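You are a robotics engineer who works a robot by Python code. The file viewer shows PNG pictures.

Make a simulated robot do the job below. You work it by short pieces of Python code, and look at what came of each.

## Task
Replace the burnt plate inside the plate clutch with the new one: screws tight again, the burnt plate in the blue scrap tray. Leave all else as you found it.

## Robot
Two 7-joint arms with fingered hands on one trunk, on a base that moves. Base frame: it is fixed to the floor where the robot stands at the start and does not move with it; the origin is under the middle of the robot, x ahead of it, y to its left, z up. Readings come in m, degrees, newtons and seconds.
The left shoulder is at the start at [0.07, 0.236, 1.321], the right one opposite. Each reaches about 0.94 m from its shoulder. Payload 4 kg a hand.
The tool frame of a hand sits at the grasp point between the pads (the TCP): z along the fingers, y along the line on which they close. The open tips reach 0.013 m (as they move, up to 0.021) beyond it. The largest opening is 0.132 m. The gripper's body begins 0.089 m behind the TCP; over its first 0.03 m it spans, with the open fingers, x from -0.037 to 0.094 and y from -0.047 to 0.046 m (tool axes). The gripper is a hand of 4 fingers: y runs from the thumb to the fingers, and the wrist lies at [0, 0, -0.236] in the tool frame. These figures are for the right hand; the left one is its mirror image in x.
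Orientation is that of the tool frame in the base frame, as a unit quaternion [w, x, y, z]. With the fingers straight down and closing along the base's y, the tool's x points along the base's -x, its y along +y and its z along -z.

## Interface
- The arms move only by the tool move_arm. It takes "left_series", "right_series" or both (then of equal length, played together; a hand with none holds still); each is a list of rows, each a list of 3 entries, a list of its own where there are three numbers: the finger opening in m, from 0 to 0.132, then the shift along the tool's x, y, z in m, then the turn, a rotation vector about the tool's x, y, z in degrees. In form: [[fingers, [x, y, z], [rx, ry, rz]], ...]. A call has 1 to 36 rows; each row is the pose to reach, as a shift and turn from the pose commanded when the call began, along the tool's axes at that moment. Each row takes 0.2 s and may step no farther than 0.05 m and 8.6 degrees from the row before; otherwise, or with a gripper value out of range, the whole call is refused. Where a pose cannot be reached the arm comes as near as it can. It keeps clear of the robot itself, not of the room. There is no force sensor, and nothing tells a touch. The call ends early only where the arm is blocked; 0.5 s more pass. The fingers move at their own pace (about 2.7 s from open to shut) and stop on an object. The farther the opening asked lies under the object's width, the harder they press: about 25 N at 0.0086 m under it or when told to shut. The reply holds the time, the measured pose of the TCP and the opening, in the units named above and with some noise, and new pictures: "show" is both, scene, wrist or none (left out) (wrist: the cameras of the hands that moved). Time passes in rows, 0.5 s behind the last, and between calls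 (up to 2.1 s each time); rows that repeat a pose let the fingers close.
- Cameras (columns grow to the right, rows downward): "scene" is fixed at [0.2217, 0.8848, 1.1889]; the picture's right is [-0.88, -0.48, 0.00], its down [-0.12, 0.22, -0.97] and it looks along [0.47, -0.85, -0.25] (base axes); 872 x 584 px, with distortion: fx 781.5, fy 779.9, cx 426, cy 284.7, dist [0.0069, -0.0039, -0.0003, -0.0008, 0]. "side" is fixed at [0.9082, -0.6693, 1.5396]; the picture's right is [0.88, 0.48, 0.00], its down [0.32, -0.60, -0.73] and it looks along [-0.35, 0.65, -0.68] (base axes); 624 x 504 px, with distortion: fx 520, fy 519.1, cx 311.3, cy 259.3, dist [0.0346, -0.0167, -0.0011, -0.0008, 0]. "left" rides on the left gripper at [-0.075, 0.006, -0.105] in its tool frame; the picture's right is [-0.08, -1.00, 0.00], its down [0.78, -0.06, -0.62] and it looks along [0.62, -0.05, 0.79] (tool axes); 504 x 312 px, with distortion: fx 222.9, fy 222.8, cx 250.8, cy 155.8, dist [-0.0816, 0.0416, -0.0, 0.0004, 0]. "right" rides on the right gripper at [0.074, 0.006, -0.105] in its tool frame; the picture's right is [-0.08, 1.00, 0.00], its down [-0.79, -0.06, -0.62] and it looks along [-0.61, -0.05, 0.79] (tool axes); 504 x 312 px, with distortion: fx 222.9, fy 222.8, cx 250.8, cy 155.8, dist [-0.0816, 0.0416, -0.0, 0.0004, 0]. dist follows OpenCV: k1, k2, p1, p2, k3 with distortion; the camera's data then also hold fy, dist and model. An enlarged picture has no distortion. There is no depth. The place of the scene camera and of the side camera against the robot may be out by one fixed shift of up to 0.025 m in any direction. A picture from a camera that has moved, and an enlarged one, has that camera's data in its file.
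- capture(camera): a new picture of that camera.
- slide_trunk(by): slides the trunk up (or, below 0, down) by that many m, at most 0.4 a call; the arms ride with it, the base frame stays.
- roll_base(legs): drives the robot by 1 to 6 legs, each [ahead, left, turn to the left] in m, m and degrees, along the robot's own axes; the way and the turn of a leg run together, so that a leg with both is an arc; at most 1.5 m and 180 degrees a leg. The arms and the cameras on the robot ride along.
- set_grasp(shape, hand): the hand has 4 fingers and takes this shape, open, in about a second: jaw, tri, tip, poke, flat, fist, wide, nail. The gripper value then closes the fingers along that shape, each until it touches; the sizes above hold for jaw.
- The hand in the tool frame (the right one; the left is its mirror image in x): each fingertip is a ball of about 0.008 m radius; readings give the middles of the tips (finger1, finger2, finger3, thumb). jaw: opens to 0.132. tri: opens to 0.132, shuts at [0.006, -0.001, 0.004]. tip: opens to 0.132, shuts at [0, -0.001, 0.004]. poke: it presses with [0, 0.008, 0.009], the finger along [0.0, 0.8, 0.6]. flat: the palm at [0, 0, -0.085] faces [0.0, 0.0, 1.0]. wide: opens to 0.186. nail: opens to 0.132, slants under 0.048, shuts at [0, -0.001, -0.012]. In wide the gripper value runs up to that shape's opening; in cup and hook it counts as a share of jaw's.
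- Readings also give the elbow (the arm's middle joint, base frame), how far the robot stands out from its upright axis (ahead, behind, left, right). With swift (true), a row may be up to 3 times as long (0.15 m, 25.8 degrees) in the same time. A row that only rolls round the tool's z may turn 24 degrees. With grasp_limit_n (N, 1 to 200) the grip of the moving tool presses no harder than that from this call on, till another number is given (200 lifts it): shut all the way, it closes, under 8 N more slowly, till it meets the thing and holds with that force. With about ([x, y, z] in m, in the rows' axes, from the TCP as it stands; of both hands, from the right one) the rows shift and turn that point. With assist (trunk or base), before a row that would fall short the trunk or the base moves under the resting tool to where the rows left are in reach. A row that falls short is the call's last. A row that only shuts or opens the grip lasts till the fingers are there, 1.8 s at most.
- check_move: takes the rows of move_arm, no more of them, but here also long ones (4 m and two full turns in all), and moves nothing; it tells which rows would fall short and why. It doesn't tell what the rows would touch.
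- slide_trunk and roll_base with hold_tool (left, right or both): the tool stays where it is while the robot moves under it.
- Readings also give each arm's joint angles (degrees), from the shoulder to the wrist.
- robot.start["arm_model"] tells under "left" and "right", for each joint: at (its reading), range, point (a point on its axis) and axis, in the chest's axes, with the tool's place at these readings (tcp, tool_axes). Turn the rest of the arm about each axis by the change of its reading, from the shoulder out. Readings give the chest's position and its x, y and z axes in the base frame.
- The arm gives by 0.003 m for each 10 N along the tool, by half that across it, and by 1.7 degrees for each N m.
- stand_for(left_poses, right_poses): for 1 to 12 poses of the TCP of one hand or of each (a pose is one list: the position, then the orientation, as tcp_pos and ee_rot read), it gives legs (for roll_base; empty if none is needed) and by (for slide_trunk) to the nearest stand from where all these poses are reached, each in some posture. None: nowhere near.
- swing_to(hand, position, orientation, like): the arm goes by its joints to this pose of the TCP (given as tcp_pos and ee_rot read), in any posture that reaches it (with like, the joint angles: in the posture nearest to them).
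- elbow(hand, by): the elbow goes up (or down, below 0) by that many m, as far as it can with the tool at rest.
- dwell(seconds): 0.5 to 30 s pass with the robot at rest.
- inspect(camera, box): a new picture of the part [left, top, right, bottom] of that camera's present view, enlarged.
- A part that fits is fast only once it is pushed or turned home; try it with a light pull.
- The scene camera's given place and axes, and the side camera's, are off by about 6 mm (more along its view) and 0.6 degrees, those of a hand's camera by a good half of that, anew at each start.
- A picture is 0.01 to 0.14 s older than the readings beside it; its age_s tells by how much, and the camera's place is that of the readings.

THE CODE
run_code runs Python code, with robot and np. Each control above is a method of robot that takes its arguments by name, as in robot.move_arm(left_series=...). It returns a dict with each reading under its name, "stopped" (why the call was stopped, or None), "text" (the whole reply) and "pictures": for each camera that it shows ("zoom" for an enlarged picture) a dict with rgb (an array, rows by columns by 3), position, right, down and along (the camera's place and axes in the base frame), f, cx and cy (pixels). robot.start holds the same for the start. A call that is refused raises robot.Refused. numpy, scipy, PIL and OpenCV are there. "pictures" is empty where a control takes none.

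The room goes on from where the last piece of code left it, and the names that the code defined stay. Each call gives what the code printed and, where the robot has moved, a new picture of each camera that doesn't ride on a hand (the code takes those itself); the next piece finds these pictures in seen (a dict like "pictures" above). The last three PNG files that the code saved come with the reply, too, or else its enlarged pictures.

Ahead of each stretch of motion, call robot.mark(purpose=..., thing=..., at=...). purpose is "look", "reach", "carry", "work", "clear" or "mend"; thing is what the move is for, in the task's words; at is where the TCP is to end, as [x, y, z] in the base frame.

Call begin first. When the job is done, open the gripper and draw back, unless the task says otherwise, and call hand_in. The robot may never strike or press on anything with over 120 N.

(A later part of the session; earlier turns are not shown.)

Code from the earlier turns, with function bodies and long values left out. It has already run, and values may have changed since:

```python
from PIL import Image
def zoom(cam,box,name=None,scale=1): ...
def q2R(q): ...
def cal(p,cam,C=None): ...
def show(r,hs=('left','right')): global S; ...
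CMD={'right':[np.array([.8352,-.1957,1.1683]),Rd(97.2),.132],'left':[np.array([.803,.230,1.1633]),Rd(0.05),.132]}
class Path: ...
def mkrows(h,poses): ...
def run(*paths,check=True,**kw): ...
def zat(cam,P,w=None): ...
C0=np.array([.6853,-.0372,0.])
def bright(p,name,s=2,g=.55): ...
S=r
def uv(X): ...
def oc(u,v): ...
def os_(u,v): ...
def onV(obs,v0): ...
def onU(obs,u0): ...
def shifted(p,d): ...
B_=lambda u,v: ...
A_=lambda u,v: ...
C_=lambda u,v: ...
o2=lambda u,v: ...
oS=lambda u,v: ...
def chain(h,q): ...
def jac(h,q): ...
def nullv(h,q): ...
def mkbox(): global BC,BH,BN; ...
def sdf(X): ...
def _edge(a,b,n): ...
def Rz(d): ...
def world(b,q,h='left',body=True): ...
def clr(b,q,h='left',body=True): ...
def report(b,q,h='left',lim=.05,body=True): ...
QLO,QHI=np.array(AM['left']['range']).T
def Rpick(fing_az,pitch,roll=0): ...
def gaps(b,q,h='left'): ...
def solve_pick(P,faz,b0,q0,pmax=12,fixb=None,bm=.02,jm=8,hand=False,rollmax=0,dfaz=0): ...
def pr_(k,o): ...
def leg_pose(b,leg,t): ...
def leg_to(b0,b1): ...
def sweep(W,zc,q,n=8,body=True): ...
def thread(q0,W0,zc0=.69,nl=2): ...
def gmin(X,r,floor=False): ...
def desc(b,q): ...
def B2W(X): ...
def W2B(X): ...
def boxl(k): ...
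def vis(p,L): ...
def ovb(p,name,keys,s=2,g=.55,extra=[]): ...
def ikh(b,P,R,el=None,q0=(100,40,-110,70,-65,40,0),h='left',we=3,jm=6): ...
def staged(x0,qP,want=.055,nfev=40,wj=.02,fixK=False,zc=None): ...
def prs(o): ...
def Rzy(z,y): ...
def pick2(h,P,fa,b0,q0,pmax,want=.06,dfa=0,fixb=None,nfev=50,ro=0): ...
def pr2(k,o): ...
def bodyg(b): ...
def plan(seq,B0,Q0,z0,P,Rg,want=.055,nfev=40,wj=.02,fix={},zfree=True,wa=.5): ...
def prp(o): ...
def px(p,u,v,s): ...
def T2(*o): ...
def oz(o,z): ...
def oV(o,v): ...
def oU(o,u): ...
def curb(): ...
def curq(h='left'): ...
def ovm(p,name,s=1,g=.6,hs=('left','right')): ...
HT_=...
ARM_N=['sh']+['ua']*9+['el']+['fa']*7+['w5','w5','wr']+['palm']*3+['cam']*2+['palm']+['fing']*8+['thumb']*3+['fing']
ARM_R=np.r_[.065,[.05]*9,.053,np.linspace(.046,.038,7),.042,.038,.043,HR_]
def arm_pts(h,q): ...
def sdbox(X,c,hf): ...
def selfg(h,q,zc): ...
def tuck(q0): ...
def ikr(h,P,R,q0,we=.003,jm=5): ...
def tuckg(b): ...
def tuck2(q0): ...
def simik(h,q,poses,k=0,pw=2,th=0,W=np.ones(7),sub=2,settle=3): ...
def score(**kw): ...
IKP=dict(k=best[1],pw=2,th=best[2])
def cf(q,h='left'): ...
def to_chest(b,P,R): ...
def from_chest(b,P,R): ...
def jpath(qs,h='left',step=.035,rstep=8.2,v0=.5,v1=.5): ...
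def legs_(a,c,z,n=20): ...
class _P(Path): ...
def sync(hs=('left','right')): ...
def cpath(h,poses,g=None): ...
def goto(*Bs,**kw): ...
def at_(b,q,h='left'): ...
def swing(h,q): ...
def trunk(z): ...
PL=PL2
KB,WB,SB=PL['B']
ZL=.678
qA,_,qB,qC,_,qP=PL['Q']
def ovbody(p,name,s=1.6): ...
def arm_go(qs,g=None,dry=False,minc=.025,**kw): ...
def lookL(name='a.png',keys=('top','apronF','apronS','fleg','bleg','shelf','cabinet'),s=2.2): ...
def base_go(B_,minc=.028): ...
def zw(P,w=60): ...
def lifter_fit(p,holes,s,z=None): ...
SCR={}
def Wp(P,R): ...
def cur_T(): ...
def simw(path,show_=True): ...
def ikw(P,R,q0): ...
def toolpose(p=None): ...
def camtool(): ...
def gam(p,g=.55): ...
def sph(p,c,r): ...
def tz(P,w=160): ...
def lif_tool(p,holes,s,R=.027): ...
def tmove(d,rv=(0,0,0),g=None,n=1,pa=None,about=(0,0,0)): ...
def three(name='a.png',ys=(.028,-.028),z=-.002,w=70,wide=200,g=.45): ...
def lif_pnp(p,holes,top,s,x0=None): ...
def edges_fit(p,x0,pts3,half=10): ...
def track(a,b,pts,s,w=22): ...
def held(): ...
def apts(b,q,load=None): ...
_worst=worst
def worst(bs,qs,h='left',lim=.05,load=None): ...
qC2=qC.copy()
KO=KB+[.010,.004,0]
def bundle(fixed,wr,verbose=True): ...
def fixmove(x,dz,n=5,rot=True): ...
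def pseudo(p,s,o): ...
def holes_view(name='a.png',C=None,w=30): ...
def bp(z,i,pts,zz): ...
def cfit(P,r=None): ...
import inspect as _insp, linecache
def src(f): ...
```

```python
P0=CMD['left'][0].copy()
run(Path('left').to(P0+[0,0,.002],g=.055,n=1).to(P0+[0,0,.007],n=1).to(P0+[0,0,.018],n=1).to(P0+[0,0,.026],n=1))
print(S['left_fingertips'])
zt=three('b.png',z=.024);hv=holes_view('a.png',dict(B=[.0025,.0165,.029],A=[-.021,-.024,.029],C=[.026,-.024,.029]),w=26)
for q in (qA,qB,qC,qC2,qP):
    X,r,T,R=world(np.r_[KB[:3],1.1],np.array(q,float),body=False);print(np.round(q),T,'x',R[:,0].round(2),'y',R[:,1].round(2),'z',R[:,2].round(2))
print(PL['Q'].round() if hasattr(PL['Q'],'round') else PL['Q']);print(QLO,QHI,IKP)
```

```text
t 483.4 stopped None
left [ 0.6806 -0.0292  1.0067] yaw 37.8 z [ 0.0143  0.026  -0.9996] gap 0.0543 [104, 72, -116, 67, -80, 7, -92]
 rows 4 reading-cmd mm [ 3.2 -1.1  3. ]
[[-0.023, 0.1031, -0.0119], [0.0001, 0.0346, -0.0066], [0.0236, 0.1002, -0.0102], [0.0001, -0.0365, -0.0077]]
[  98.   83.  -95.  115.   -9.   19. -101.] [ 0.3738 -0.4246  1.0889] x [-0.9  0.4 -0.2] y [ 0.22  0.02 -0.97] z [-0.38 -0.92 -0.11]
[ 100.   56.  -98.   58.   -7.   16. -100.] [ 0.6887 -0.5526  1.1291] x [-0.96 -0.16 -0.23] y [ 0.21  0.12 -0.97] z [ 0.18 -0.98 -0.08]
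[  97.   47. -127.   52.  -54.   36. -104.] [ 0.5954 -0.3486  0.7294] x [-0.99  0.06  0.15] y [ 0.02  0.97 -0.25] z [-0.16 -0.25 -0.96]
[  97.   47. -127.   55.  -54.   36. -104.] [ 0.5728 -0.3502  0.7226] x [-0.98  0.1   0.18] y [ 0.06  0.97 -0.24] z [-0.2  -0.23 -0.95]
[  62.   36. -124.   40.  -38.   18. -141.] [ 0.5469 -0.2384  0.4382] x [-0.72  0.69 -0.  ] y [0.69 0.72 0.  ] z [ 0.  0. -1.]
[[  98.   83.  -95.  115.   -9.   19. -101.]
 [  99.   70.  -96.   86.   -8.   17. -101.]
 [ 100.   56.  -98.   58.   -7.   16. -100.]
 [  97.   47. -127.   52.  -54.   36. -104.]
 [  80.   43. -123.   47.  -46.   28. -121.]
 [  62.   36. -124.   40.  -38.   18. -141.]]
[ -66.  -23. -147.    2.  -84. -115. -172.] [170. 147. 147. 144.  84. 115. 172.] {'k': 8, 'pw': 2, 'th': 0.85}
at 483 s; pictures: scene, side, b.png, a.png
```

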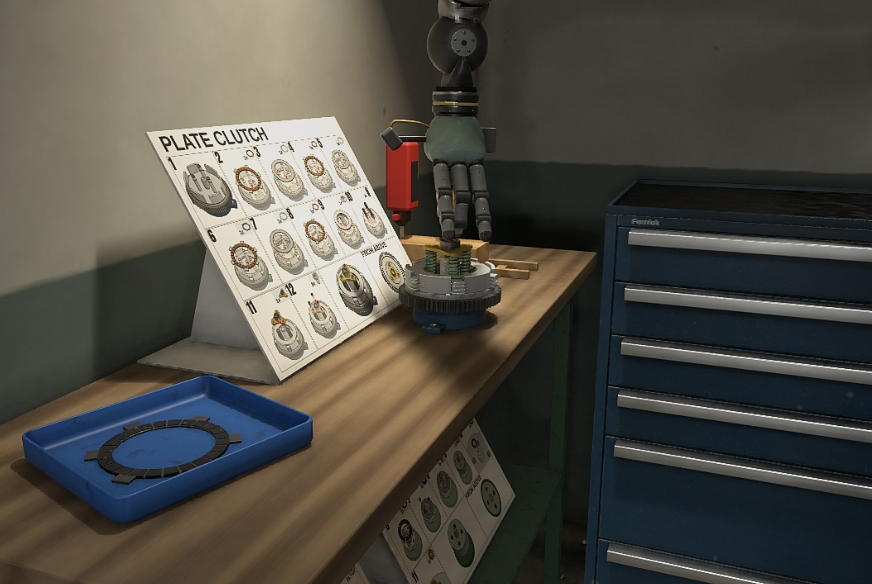

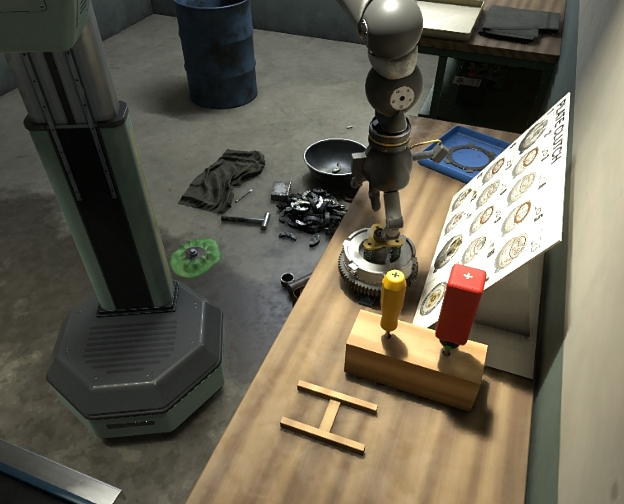

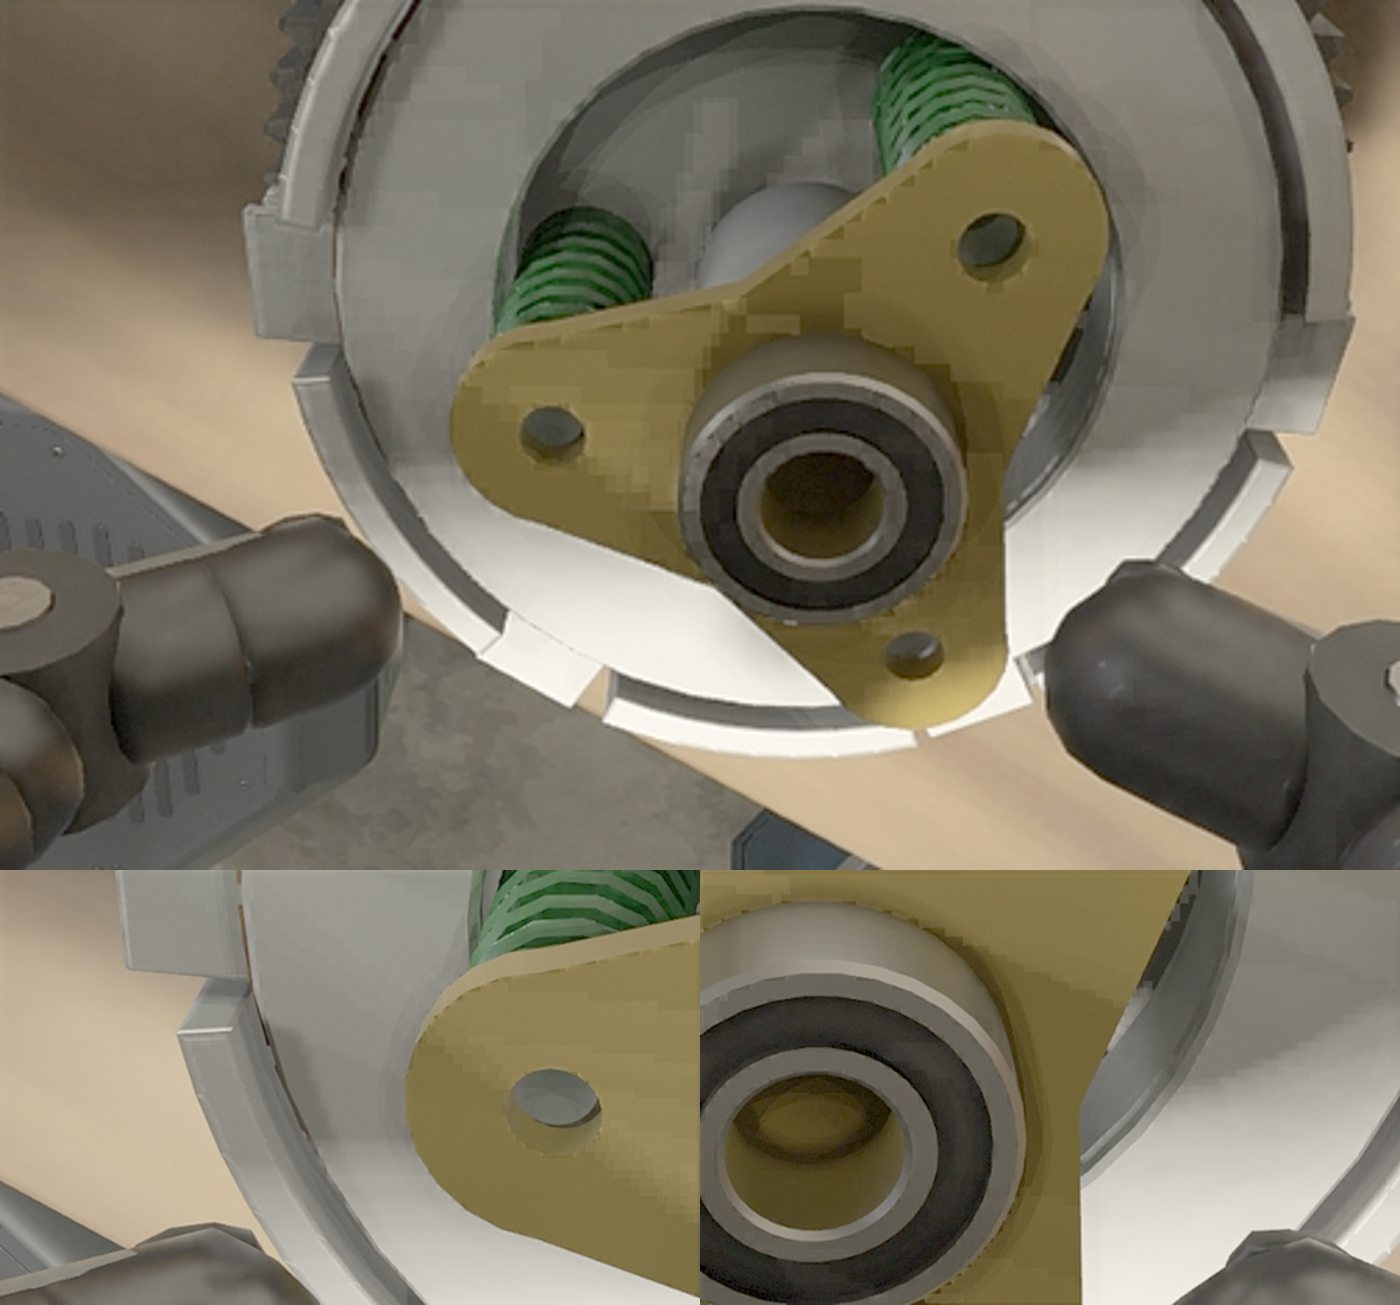

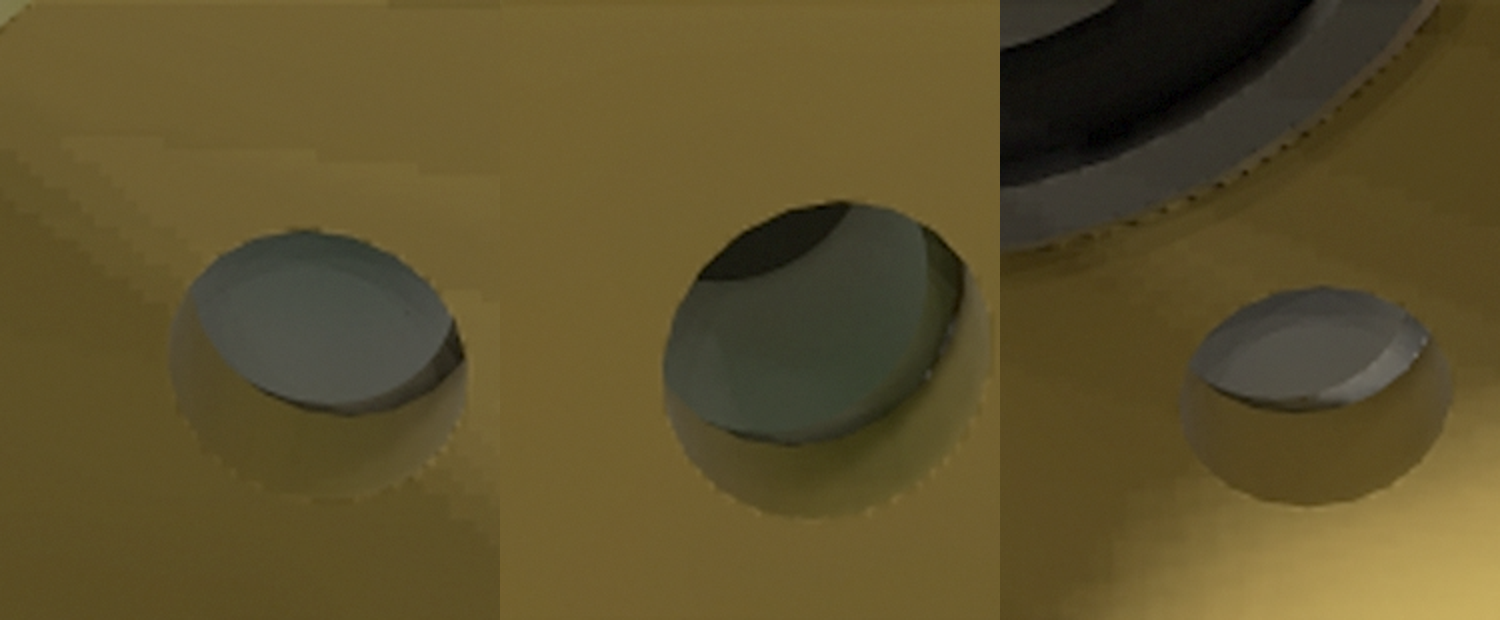

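```python
Pc=np.array([*C0[:2],.985])
za=zat('scene',Pc+[0,0,.015]);zb=zat('side',Pc+[0,0,.01])
bright(za,'a.png',1.6,.6);bright(zb,'b.png',2,.7)
im=Image.new('RGB',(1500,930))
for i,y in enumerate((.033,-.033)): im.paste(Image.fromarray(gam(tz([0,y,-.002],45),.4)['rgb']).resize((750,465),Image.BICUBIC),(750*i,0))
im.crop((0,0,1500,465)).save('c.png')
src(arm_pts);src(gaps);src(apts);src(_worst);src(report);print(ARM_R)
```

```text
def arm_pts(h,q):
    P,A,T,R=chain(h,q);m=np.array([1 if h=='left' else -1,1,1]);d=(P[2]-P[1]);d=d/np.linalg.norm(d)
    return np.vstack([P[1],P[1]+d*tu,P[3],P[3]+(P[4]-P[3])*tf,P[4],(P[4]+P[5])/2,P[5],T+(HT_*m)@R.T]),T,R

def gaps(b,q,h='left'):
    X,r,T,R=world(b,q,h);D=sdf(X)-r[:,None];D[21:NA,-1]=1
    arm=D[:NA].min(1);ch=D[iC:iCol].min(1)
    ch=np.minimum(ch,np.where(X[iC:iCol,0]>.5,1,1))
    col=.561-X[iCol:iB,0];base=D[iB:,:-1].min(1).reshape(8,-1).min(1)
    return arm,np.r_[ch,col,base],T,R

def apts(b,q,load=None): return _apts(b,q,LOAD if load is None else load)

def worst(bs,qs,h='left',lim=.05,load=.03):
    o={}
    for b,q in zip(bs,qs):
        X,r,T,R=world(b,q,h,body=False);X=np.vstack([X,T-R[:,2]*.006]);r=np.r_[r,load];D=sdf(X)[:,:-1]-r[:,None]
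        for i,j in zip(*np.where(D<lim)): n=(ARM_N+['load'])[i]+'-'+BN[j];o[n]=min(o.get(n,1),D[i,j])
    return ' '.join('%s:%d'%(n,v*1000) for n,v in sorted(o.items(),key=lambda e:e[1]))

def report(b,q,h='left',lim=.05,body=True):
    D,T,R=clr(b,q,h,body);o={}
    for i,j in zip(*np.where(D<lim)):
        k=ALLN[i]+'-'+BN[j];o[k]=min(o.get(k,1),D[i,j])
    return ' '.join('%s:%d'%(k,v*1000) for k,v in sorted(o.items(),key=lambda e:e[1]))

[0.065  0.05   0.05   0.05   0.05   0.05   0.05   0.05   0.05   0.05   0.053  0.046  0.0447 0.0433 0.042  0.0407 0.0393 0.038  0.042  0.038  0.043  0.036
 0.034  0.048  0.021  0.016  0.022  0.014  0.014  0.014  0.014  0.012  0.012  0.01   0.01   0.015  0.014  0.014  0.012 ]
at 483 s; pictures: a.png, b.png, c.png
```

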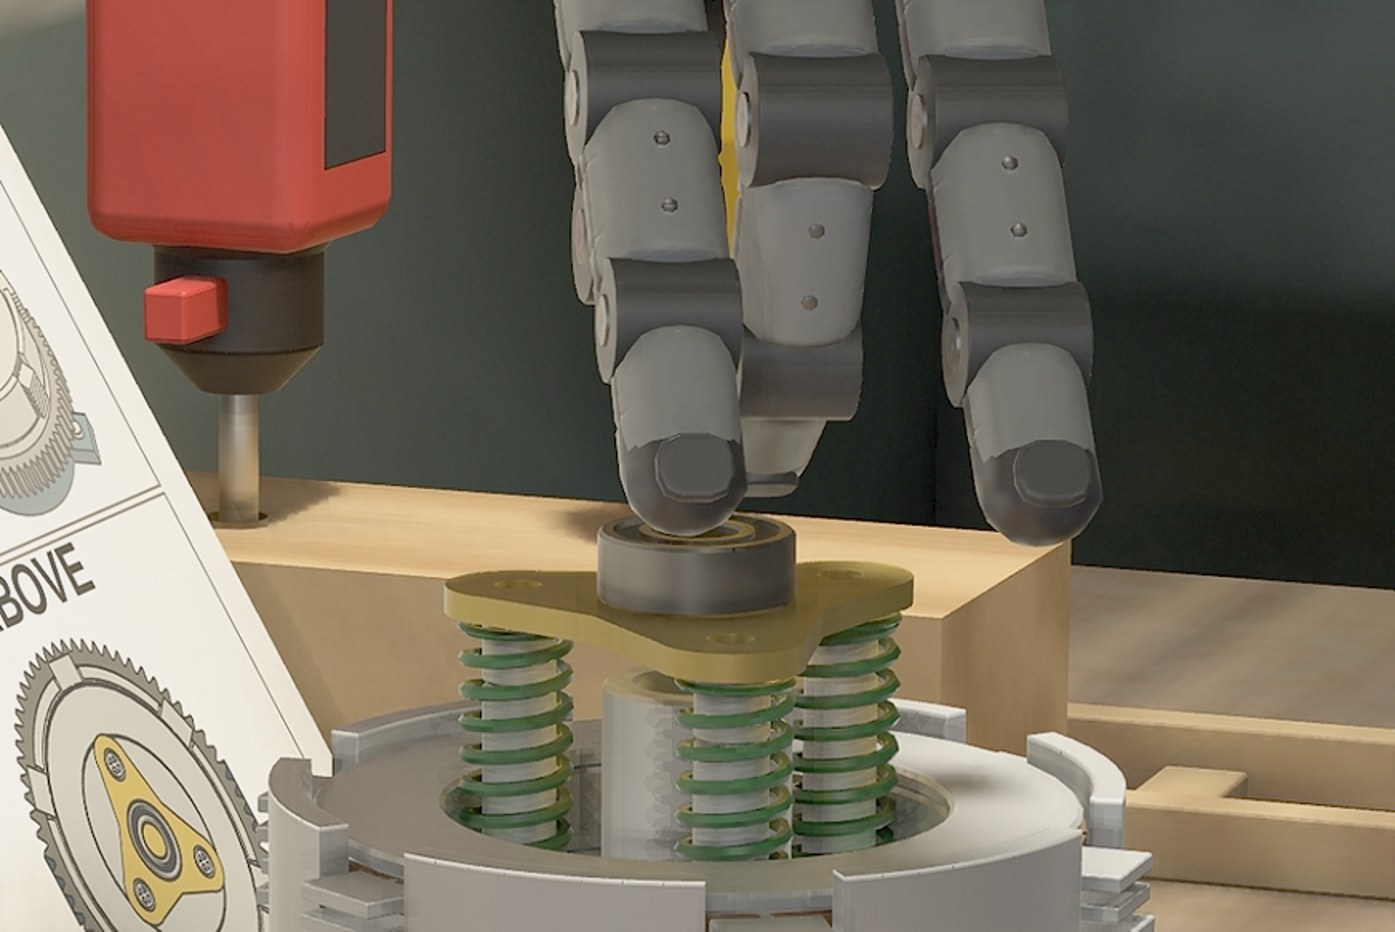

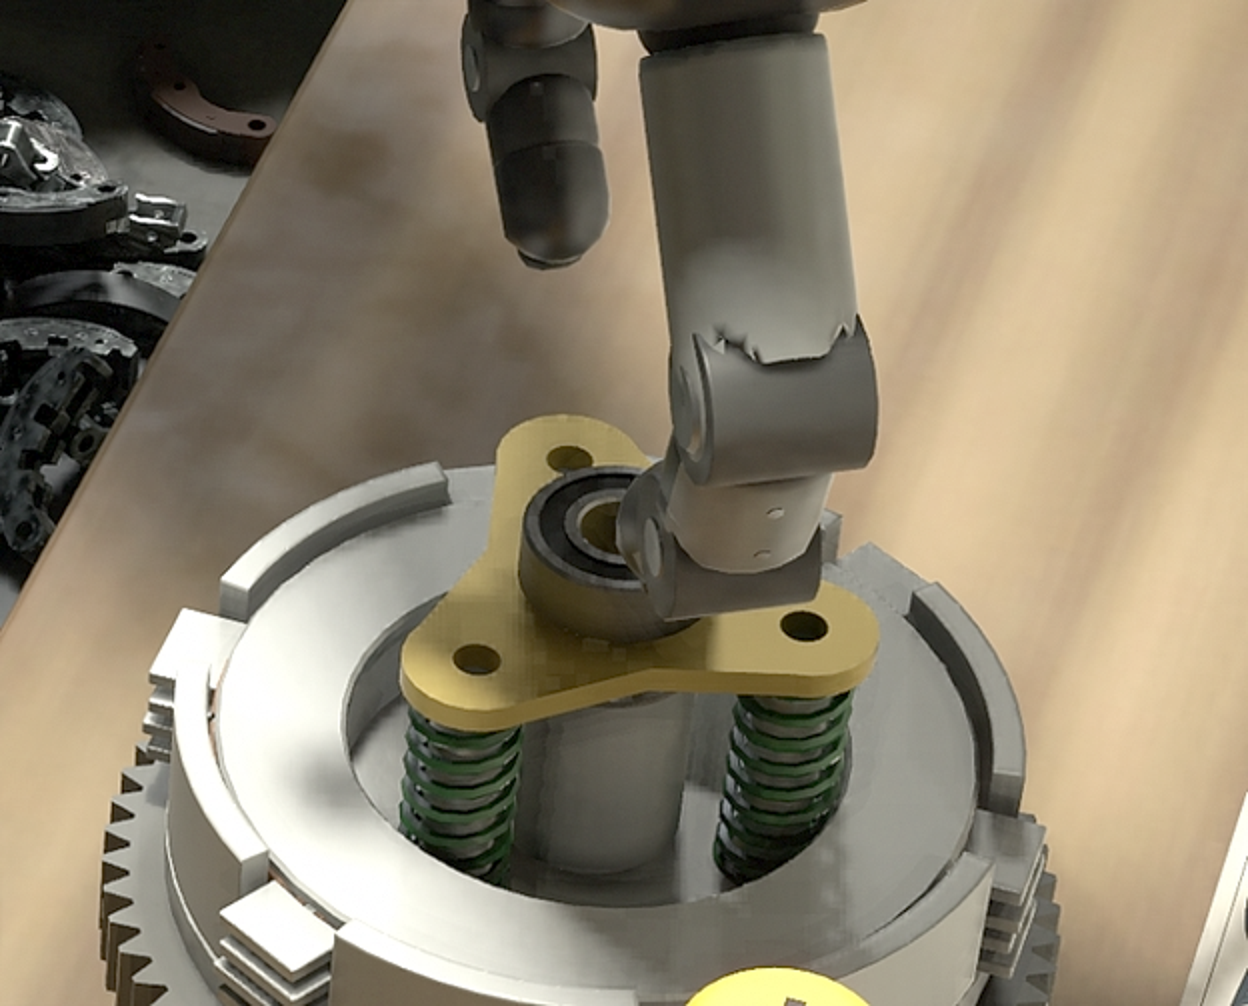

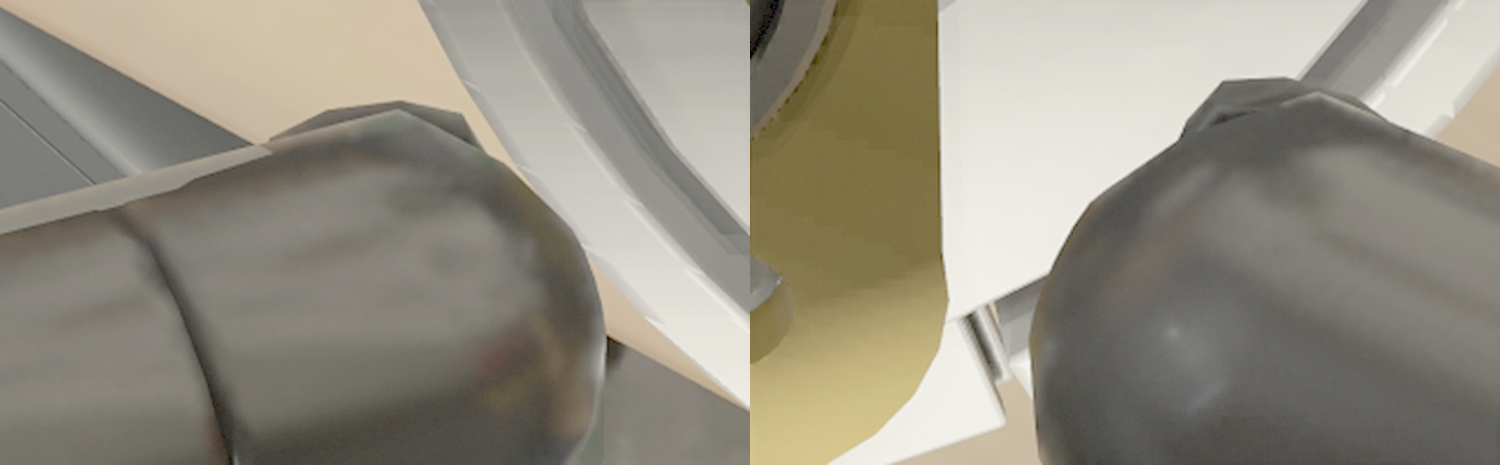

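```python
print(HT_,ARM_N)
def headc(k):
    s=SCR[k];d=s['T']-s['H'];d=d/np.linalg.norm(d);return s['H']+d*.00185,d
Hc,d=headc('s2');P=np.r_[Hc[:2],0.0]
for pr in ((-6,-6),(0,0),(4,4),(8,8)):
    pr_('s2 free',solve_pick(P,-23,np.r_[SB[:3],ZL],qP,pmax=pr))
pr_('s2 fix',solve_pick(P,-23,np.r_[SB[:3],ZL],qP,pmax=(0,0),fixb=np.r_[SB[:3],ZL]))
pr_('s2 fix',solve_pick(P,-23,np.r_[SB[:3],ZL],qP,pmax=(-4,-4),fixb=np.r_[SB[:3],ZL]))
Hc,d=headc('s3');P=np.r_[Hc[:2],0.0]
for pr in ((-12,-12),(-6,-6),(0,0)):
    pr_('s3 free',solve_pick(P,33,np.r_[SB[:3],ZL],qP,pmax=pr))
```

```text
[[ 0.     0.    -0.2  ]
 [ 0.     0.    -0.16 ]
 [ 0.     0.    -0.118]
 [-0.078  0.004 -0.118]
 [-0.05   0.    -0.12 ]
 [ 0.03   0.    -0.118]
 [ 0.023  0.045 -0.075]
 [-0.023  0.045 -0.075]
 [ 0.023  0.068 -0.05 ]
 [-0.023  0.068 -0.05 ]
 [ 0.023  0.09  -0.028]
 [-0.023  0.09  -0.028]
 [ 0.023  0.102 -0.008]
 [-0.023  0.102 -0.008]
 [ 0.    -0.045 -0.065]
 [ 0.    -0.056 -0.045]
 [ 0.    -0.045 -0.014]
 [ 0.     0.025 -0.01 ]] ['sh', 'ua', 'ua', 'ua', 'ua', 'ua', 'ua', 'ua', 'ua', 'ua', 'el', 'fa', 'fa', 'fa', 'fa', 'fa', 'fa', 'fa', 'w5', 'w5', 'wr', 'palm', 'palm', 'palm', 'cam', 'cam', 'palm', 'fing', 'fing', 'fing', 'fing', 'fing', 'fing', 'fing', 'fing', 'thumb', 'thumb', 'thumb', 'fing']
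s2 free fa -23 [  0.393  -0.333 -93.478   0.682] [  63   31 -121   65  -35   -6 -162] p -6 ro 0 m 42 e 0.0 thumb-cabinet:19 chest-top:20 base-handles:20 col-top:26 palm-cabinet:39
s2 free fa -23 [  0.401  -0.334 -93.06    0.673] [  62   27 -115   59  -46   -3 -164] p -0 ro 0 m 38 e 0.0 thumb-cabinet:17 col-top:20 base-handles:20 chest-top:28 palm-cabinet:35 cam-cabinet:35 ua-fleg:37 ua-poster:37
s2 free fa -23 [  0.396  -0.331 -94.75    0.641] [  64   30 -112   61  -54   -3 -164] p 4 ro 0 m 33 e 0.0 thumb-cabinet:16 col-top:20 base-handles:20 palm-cabinet:31 cam-cabinet:32 ua-fleg:32 ua-poster:32 wr-cabinet:33 w5-cabinet:35
s2 free fa -23 [  0.39   -0.328 -96.52    0.603] [  67   34 -107   64  -63   -3 -164] p 8 ro 0 m 27 e 0.0 thumb-cabinet:15 col-top:20 base-handles:20 w5-cabinet:26 ua-fleg:26 ua-poster:26 wr-cabinet:27 palm-cabinet:28 cam-cabinet:29
s2 fix fa -23 [  0.386  -0.323 -96.058   0.678] [  62   31 -117   58  -43   -1 -164] p -0 ro 0 m 22 e 0.0 thumb-cabinet:17 ua-fleg:21 chest-top:25 base-handles:25 col-top:26 palm-cabinet:35 cam-cabinet:35
s2 fix fa -23 [  0.386  -0.323 -96.058   0.678] [  62   34 -116   63  -38   -5 -164] p -4 ro 0 m 34 e 0.0 thumb-cabinet:18 chest-top:25 base-handles:25 col-top:26 ua-fleg:34 palm-cabinet:38 cam-cabinet:38
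s3 free fa 33 [  0.394  -0.33  -95.375   0.638] [  63   31 -116   38  -40    4 -123] p -12 ro 0 m 32 e 0.0 col-top:20 base-handles:20 ua-fleg:31 ua-poster:31
s3 free fa 33 [  0.398  -0.332 -93.997   0.609] [  70   27 -129   36  -41   18 -117] p -6 ro 0 m 27 e 0.0 col-top:20 base-handles:20 ua-poster:27 ua-fleg:27
s3 free fa 33 [  0.398  -0.332 -93.898   0.578] [  74   25 -139   34  -40   32 -112] p -0 ro 0 m 20 e 0.0 ua-fleg:19 ua-poster:19 col-top:20 base-handles:20
at 483 s; pictures: none, as the robot has not moved
```

```python
PUV={'A':np.array([.7025,-.1221]),'B':np.array([.662,-.0987]),'C':np.array([.662,-.1455])}
def Rins(phi,dn,camtop=True):
    "hand points to bench az phi, dn degrees below the horizontal; camera on top"
    c,s=np.cos(np.radians(dn)),np.sin(np.radians(dn));a=np.radians(phi);h=np.array([np.cos(a),np.sin(a),0])
    z=h*c-np.array([0,0,s]);x=-h*s-np.array([0,0,c]);x=x if camtop else -x
    return np.c_[x,np.cross(z,x),z]
for k,phis in (('B',(-60,-40,-20)),('C',(-10,10,30))):
  for phi in phis:
    for zc in (1.08,1.15,1.22):
        b=np.r_[KO[:2],KB[2],zc];best=None
        for q0 in ([90,70,-100,90,-10,-30,-10],[60,60,-60,90,-10,30,-10]):
            q,e=ikh(b,np.r_[PUV[k],.99],Rins(phi,0),q0=np.array(q0,float))
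            X=world(b,q,body=False)[0]
            print(k,phi,zc,q.round().astype(int),'e %.1f'%e,'el',X[10].round(2),' '.join(x for x in worst([b],[q],load=0,lim=.04).split() if 'items' not in x))
```

```text
B -60 1.08 [  -2  125  -76  111   78   -8 -166] e 0.2 el [0.41 0.19 1.25] 
B -60 1.08 [-12  32  73 113 -63  -2 144] e 0.0 el [0.29 0.2  0.8 ] 
B -60 1.15 [  -7  116  -73  105   78   -7 -166] e 14.6 el [0.43 0.19 1.27] fing-bposter:34
B -60 1.15 [-16  26  69 109 -56   3 134] e 0.0 el [0.26 0.21 0.86] 
B -60 1.22 [ -16  105  -66   96   78   -4 -166] e 24.1 el [0.45 0.19 1.28] fing-bposter:28
B -60 1.22 [-20  23  63 103 -50   9 125] e 0.0 el [0.23 0.22 0.92] 
B -40 1.08 [ -15  135  -67  125   78  -37 -166] e 14.5 el [0.4  0.12 1.29] 
B -40 1.08 [-14  23  65 128 -44 -26 142] e 0.0 el [0.25 0.19 0.78] 
B -40 1.15 [ -23  128  -62  120   78  -38 -166] e 30.9 el [0.43 0.12 1.32] 
B -40 1.15 [-42  32  49 125  -5 -16 142] e 0.0 el [0.24 0.31 0.93] 
B -40 1.22 [ -35  120  -53  113   78  -38 -166] e 42.9 el [0.46 0.12 1.33] 
B -40 1.22 [-20  11  55 117 -28 -11 121] e 0.0 el [0.17 0.19 0.9 ] 
B -20 1.08 [-31 141 -20 132 -78 -86 -32] e 2.6 el [0.41 0.02 1.29] 
B -20 1.08 [  2   5  51 134 -12 -49 100] e 0.0 el [0.2  0.06 0.74] 
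B -20 1.15 [-38 133 -18 128 -62 -93 -50] e 0.0 el [0.44 0.04 1.31] 
B -20 1.15 [ -9   4  44 130  -1 -36 100] e 0.0 el [0.16 0.11 0.81] 
B -20 1.22 [ 102   79 -141  117  -78 -109  -66] e 27.4 el [0.47 0.14 1.21] 
B -20 1.22 [-27  21  26 122  26 -26 110] e 0.0 el [0.2  0.23 0.92] 
C -10 1.08 [  93   90  -96  128  -74  -92 -104] e 0.0 el [0.46 0.19 1.08] 
C -10 1.08 [ 12   2  27 130  37 -43  59] e 0.0 el [ 0.2  -0.01  0.75] 
C -10 1.15 [ 109   84 -127  123  -74  -98  -89] e 0.0 el [0.47 0.16 1.15] 
C -10 1.15 [  0   3  25 125  34 -33  72] e 0.0 el [0.18 0.05 0.8 ] 
C -10 1.22 [  96   76 -129  115  -69 -102  -81] e 0.0 el [0.48 0.12 1.21] 
C -10 1.22 [ -5   2  24 118  32 -23  81] e 0.0 el [0.15 0.08 0.87] 
C 10 1.08 [ 121   84 -138  122    0 -109 -163] e 4.9 el [0.47 0.16 1.09] 
C 10 1.08 [ 24  -2  17 119  63 -19  41] e 0.0 el [ 0.2  -0.09  0.78] 
C 10 1.15 [ 109   79 -137  118    0 -109 -152] e 5.9 el [0.47 0.14 1.16] 
C 10 1.15 [ 16  -4  18 115  59 -15  53] e 0.0 el [ 0.18 -0.05  0.82] 
C 10 1.22 [  93   74 -131  112    0 -109 -142] e 5.7 el [0.48 0.11 1.21] 
C 10 1.22 [ -60  115    8  116   31 -107 -155] e 24.2 el [0.48 0.07 1.27] 
C 30 1.08 [  64   84  -74  116   -4 -109 -166] e 64.3 el [0.47 0.16 1.06] 
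C 30 1.08 [ 38  -9  21 102  69   7  41] e 0.0 el [ 0.2  -0.17  0.83] 
C 30 1.15 [  64   80  -84  112    0 -109 -160] e 61.6 el [0.47 0.14 1.11] 
C 30 1.15 [32 -9 22 97 69  8 52] e 0.0 el [ 0.19 -0.14  0.87] 
C 30 1.22 [  58   74  -85  104    0 -109 -153] e 56.5 el [0.47 0.12 1.16] 
C 30 1.22 [-55 141  10 103 -78 -37 -37] e 105.6 el [ 0.43 -0.05  1.35]
at 483 s; pictures: none, as the robot has not moved
```

```python
LOAD=0.0
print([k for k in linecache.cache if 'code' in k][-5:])
q0=curq();print(q0,curb())
for mid in ([],[[112,80,-112,80,-70,10,-95]],[[115,85,-105,85,-60,10,-95]],[[110,85,-95,90,-60,10,-95]]):
    Q=arm_go(mid+[qA],dry=True)
    print('   ',[tuple((world(curb(),q,body=False)[2]*1000).astype(int).tolist()) for q in Q[:8:2]])
    print('   trunk',worst([np.r_[curb()[:3],z] for z in np.linspace(1.35,ZL,30)],[Q[-1]]*30))
print('R',worst([np.r_[curb()[:3],z] for z in np.linspace(1.35,ZL,30)],[curq('right')]*30,'right'))
```

```text
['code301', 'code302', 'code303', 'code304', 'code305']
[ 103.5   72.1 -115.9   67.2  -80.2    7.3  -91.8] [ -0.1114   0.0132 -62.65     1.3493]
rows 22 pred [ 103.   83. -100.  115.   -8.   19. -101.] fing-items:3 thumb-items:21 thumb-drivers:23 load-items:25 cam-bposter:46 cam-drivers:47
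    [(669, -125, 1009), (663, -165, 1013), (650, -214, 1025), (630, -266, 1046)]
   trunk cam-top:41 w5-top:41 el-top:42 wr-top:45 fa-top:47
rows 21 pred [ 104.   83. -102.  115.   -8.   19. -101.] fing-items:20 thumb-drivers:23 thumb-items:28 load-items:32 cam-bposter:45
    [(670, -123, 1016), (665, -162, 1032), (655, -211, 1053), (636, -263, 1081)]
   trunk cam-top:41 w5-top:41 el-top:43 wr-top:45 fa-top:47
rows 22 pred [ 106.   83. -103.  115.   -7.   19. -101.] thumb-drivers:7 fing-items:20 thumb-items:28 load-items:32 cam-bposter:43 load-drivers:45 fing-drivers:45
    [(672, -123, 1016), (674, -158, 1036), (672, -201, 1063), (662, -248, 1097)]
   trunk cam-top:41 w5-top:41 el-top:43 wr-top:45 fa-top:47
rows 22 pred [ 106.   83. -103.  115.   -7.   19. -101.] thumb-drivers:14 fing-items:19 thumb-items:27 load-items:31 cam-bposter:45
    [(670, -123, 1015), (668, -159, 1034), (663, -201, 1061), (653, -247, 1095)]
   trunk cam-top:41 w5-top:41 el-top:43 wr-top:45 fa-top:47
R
at 483 s; pictures: none, as the robot has not moved
```

```python
for mid in ([[112,82,-112,88,-76,10,-95]],[[112,84,-112,92,-78,8,-95],[104,84,-104,115,-50,12,-98]],[[114,82,-116,85,-82,6,-95],[106,86,-104,118,-55,12,-98]]):
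    Q=arm_go(mid+[qA],dry=True)
    print('   ',[tuple((world(curb(),q,body=False)[2]*1000).astype(int).tolist()) for q in Q[::3]])
```

```text
rows 21 pred [ 105.   83. -103.  115.   -7.   19. -101.] fing-items:20 thumb-items:26 load-items:31 thumb-drivers:48
    [(663, -121, 1015), (638, -179, 1037), (606, -253, 1071), (562, -325, 1123), (508, -380, 1188), (452, -411, 1255), (405, -421, 1311)]
rows 21 pred [ 107.   83. -104.  115.   -7.   19. -100.] fing-items:20 thumb-items:25 load-items:30
    [(659, -119, 1014), (619, -168, 1033), (569, -234, 1060), (512, -303, 1104), (456, -361, 1164), (413, -399, 1236), (389, -417, 1304)]
rows 21 pred [ 107.   83. -105.  115.   -7.   19. -100.] fing-items:23 thumb-items:28 load-items:33
    [(659, -116, 1017), (619, -165, 1036), (569, -231, 1062), (511, -299, 1105), (454, -356, 1166), (411, -395, 1237), (388, -415, 1304)]
at 483 s; pictures: none, as the robot has not moved
```

```python
robot.mark(purpose='mend',thing='screw lying on the floor beside the bench',at=B2W(np.r_[headc('s2')[0][:2],.005])[0].tolist())
arm_go([[114,82,-116,85,-82,6,-95],[106,86,-104,118,-55,12,-98],qA],g=.024,minc=-1)
print(S['left_fingertips'])
print('   trunk',worst([np.r_[curb()[:3],z] for z in np.linspace(1.35,ZL,30)],[curq()]*30))
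REF={'scene':zat('scene',np.r_[C0[:2],.981]),'side':zat('side',np.r_[C0[:2],.981])}
bright(REF['scene'],'a.png',1.4,.6);bright(REF['side'],'b.png',1.8,.7)
zt=tz([0,0,-.004],110);bright(zt,'c.png',2.6,.5)
```

```text
rows 21 pred [ 107.   83. -105.  115.   -7.   19. -100.] fing-items:23 thumb-items:28 load-items:33
t 488.8 stopped None
left [ 0.4323 -0.3748  1.3318] yaw -75.4 z [-0.2666 -0.9571 -0.1138] gap 0.0234 [102, 83, -100, 115, -8, 19, -101]
 rows 21 reading-cmd mm [-0.5  0.5  0.2]
 now 
[[-0.0238, 0.1017, -0.0113], [-0.0005, 0.0203, -0.0113], [0.0228, 0.1029, -0.012], [0.0001, -0.0215, -0.0127]]
   trunk w5-top:42 cam-top:42 el-top:43 wr-top:46 fa-top:47
at 489 s; pictures: scene, side, a.png, b.png, c.png
```

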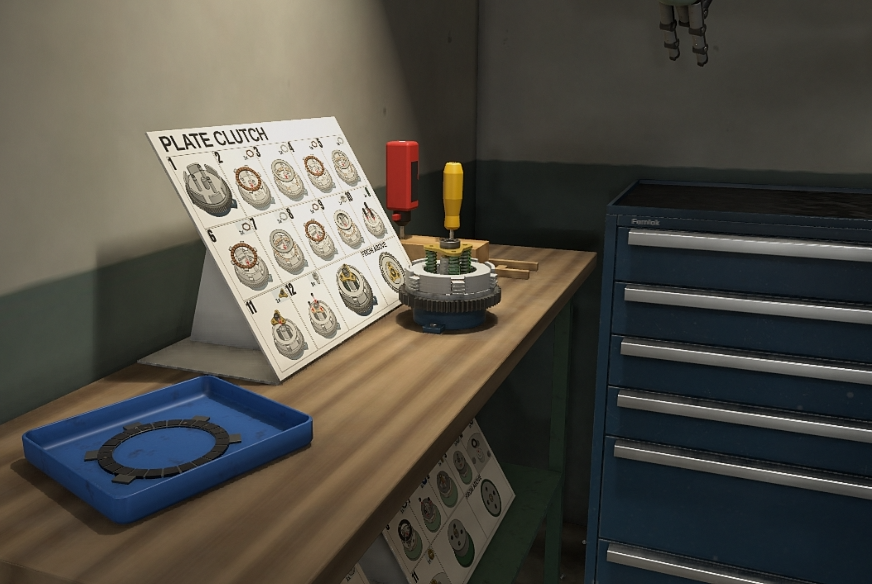

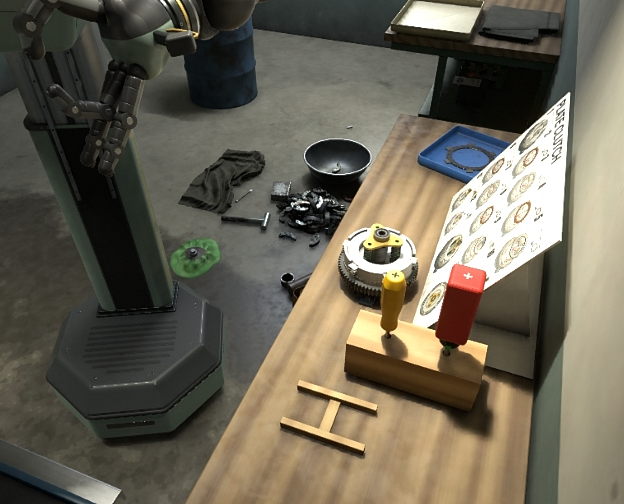

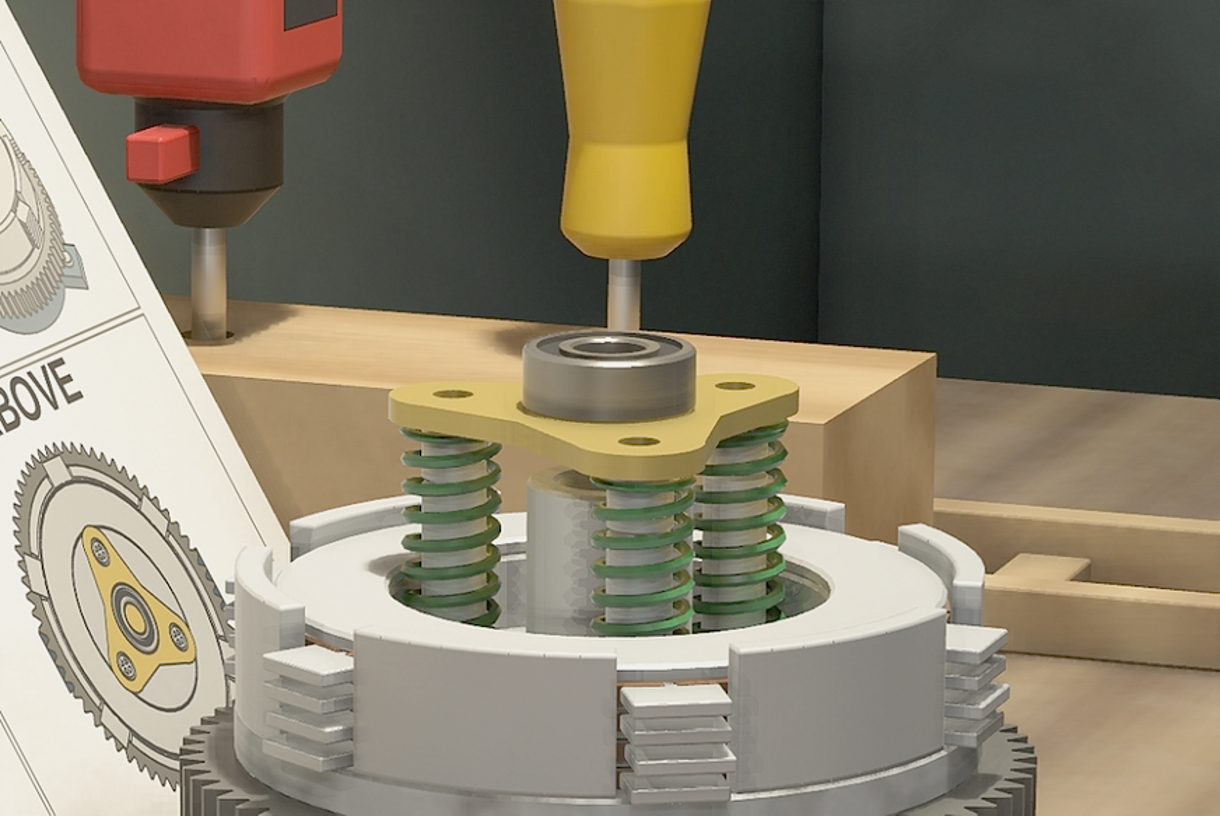

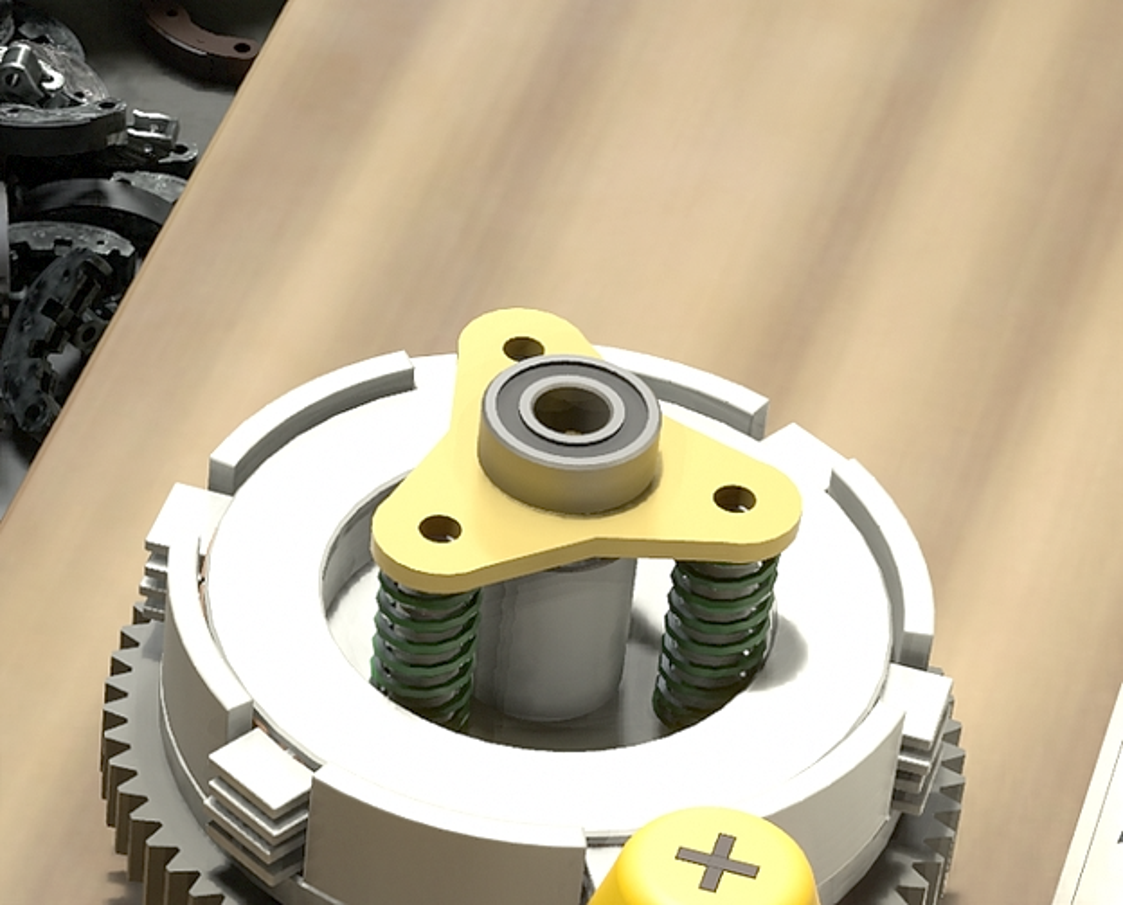

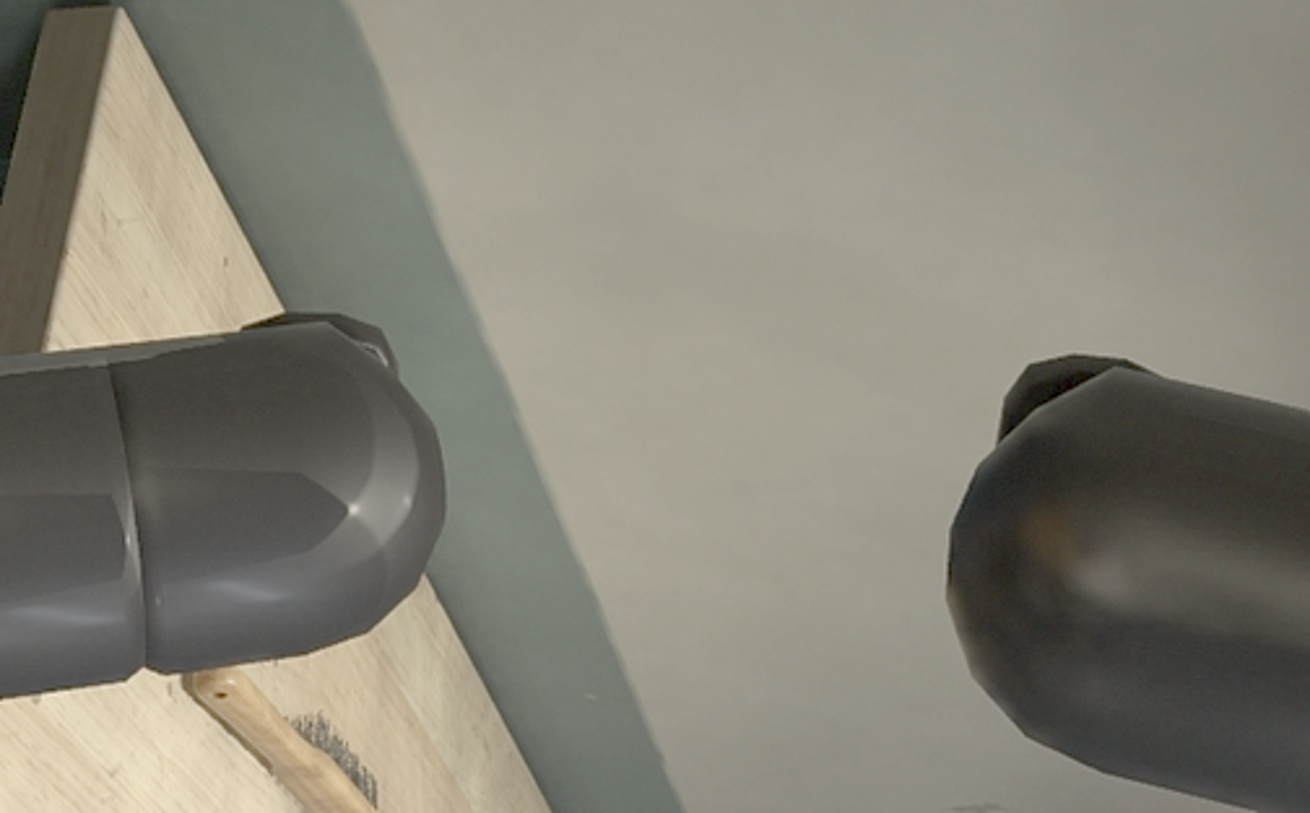

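```python
zn=cal(zoom('side',[5,30,109,114]),'side');bright(zn,'a.png',2,.5)
print(zn['position'],zn['along'])
Rt=q2R(S['left_ee_rot']);Pt=np.array(S['left_tcp_pos']);v=Pt-zn['position'];print('view dir in tool',Rt.T@v/np.linalg.norm(v),np.linalg.norm(v))
```

```text
[ 0.9006 -0.6792  1.5482] [-0.3504  0.6447 -0.6794]
view dir in tool [ 0.9481  0.2123 -0.2368] 0.5989888658450137
at 489 s; pictures: a.png
```

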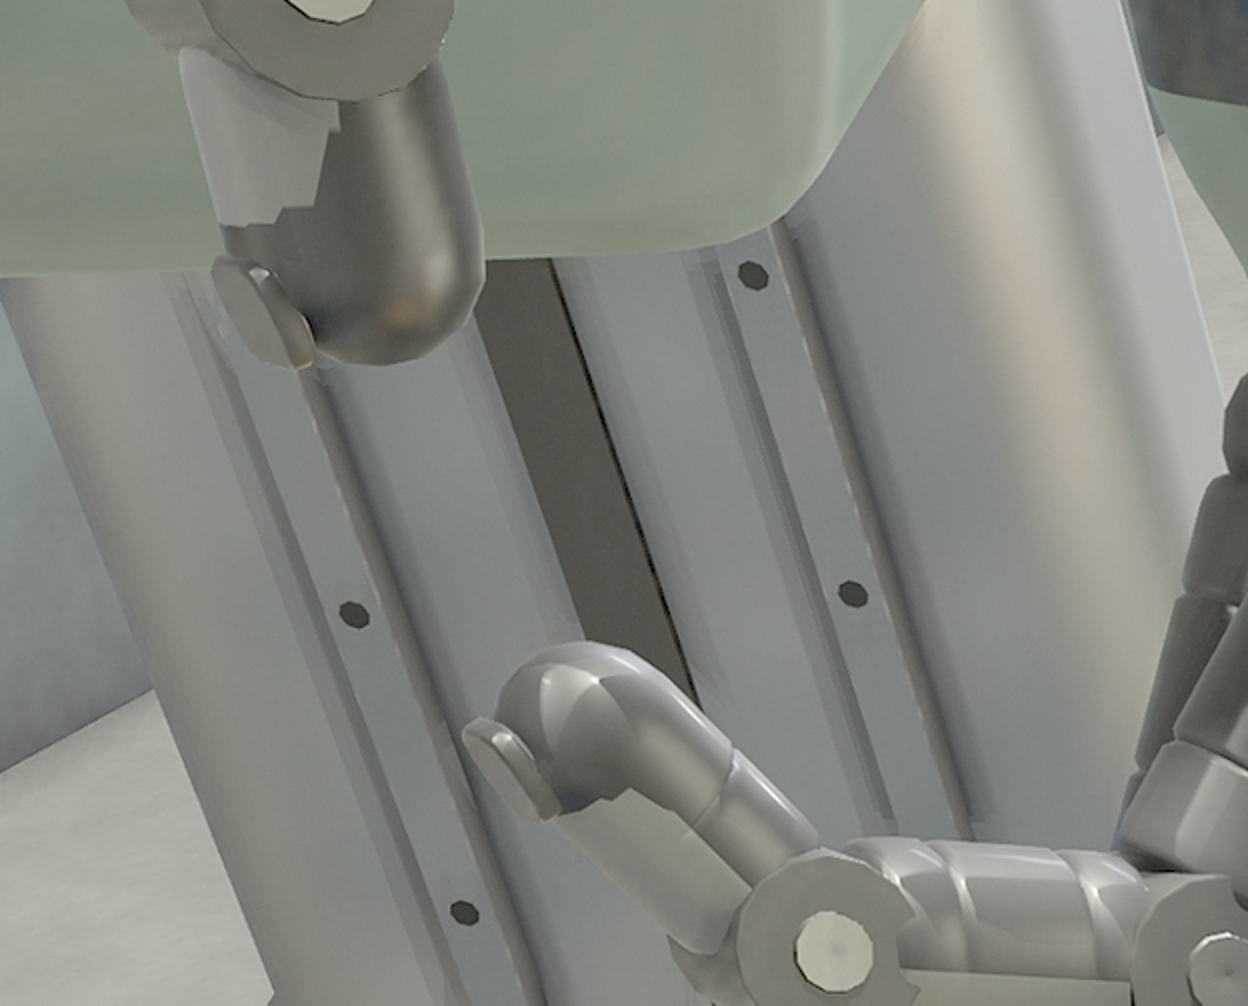

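```python
trunk(ZL)
Q=arm_go([PL['Q'][1],qB],dry=True)
bs=legs_(curb(),WB,ZL,25);print('L',worst(bs,[Q[-1]]*99))
```

```text
t 493.2 stopped None
left [ 0.4321 -0.3744  0.9982] yaw -75.4 z [-0.2666 -0.9571 -0.1138] gap 0.0234 [104, 83, -102, 115, -8, 19, -101]
t 498.1 stopped None
left [ 0.4337 -0.3732  0.6627] yaw -75.4 z [-0.2666 -0.9571 -0.1138] gap 0.0234 [104, 83, -102, 115, -8, 19, -101]
chest [-0.1116, -0.0017, 0.6784]
rows 13 pred [ 102.   56. -102.   58.   -5.   16.  -98.] fing-poster:37
L fing-poster:36 cam-poster:40 thumb-apronS:45 cam-backwall:48
at 498 s; pictures: scene, side
```

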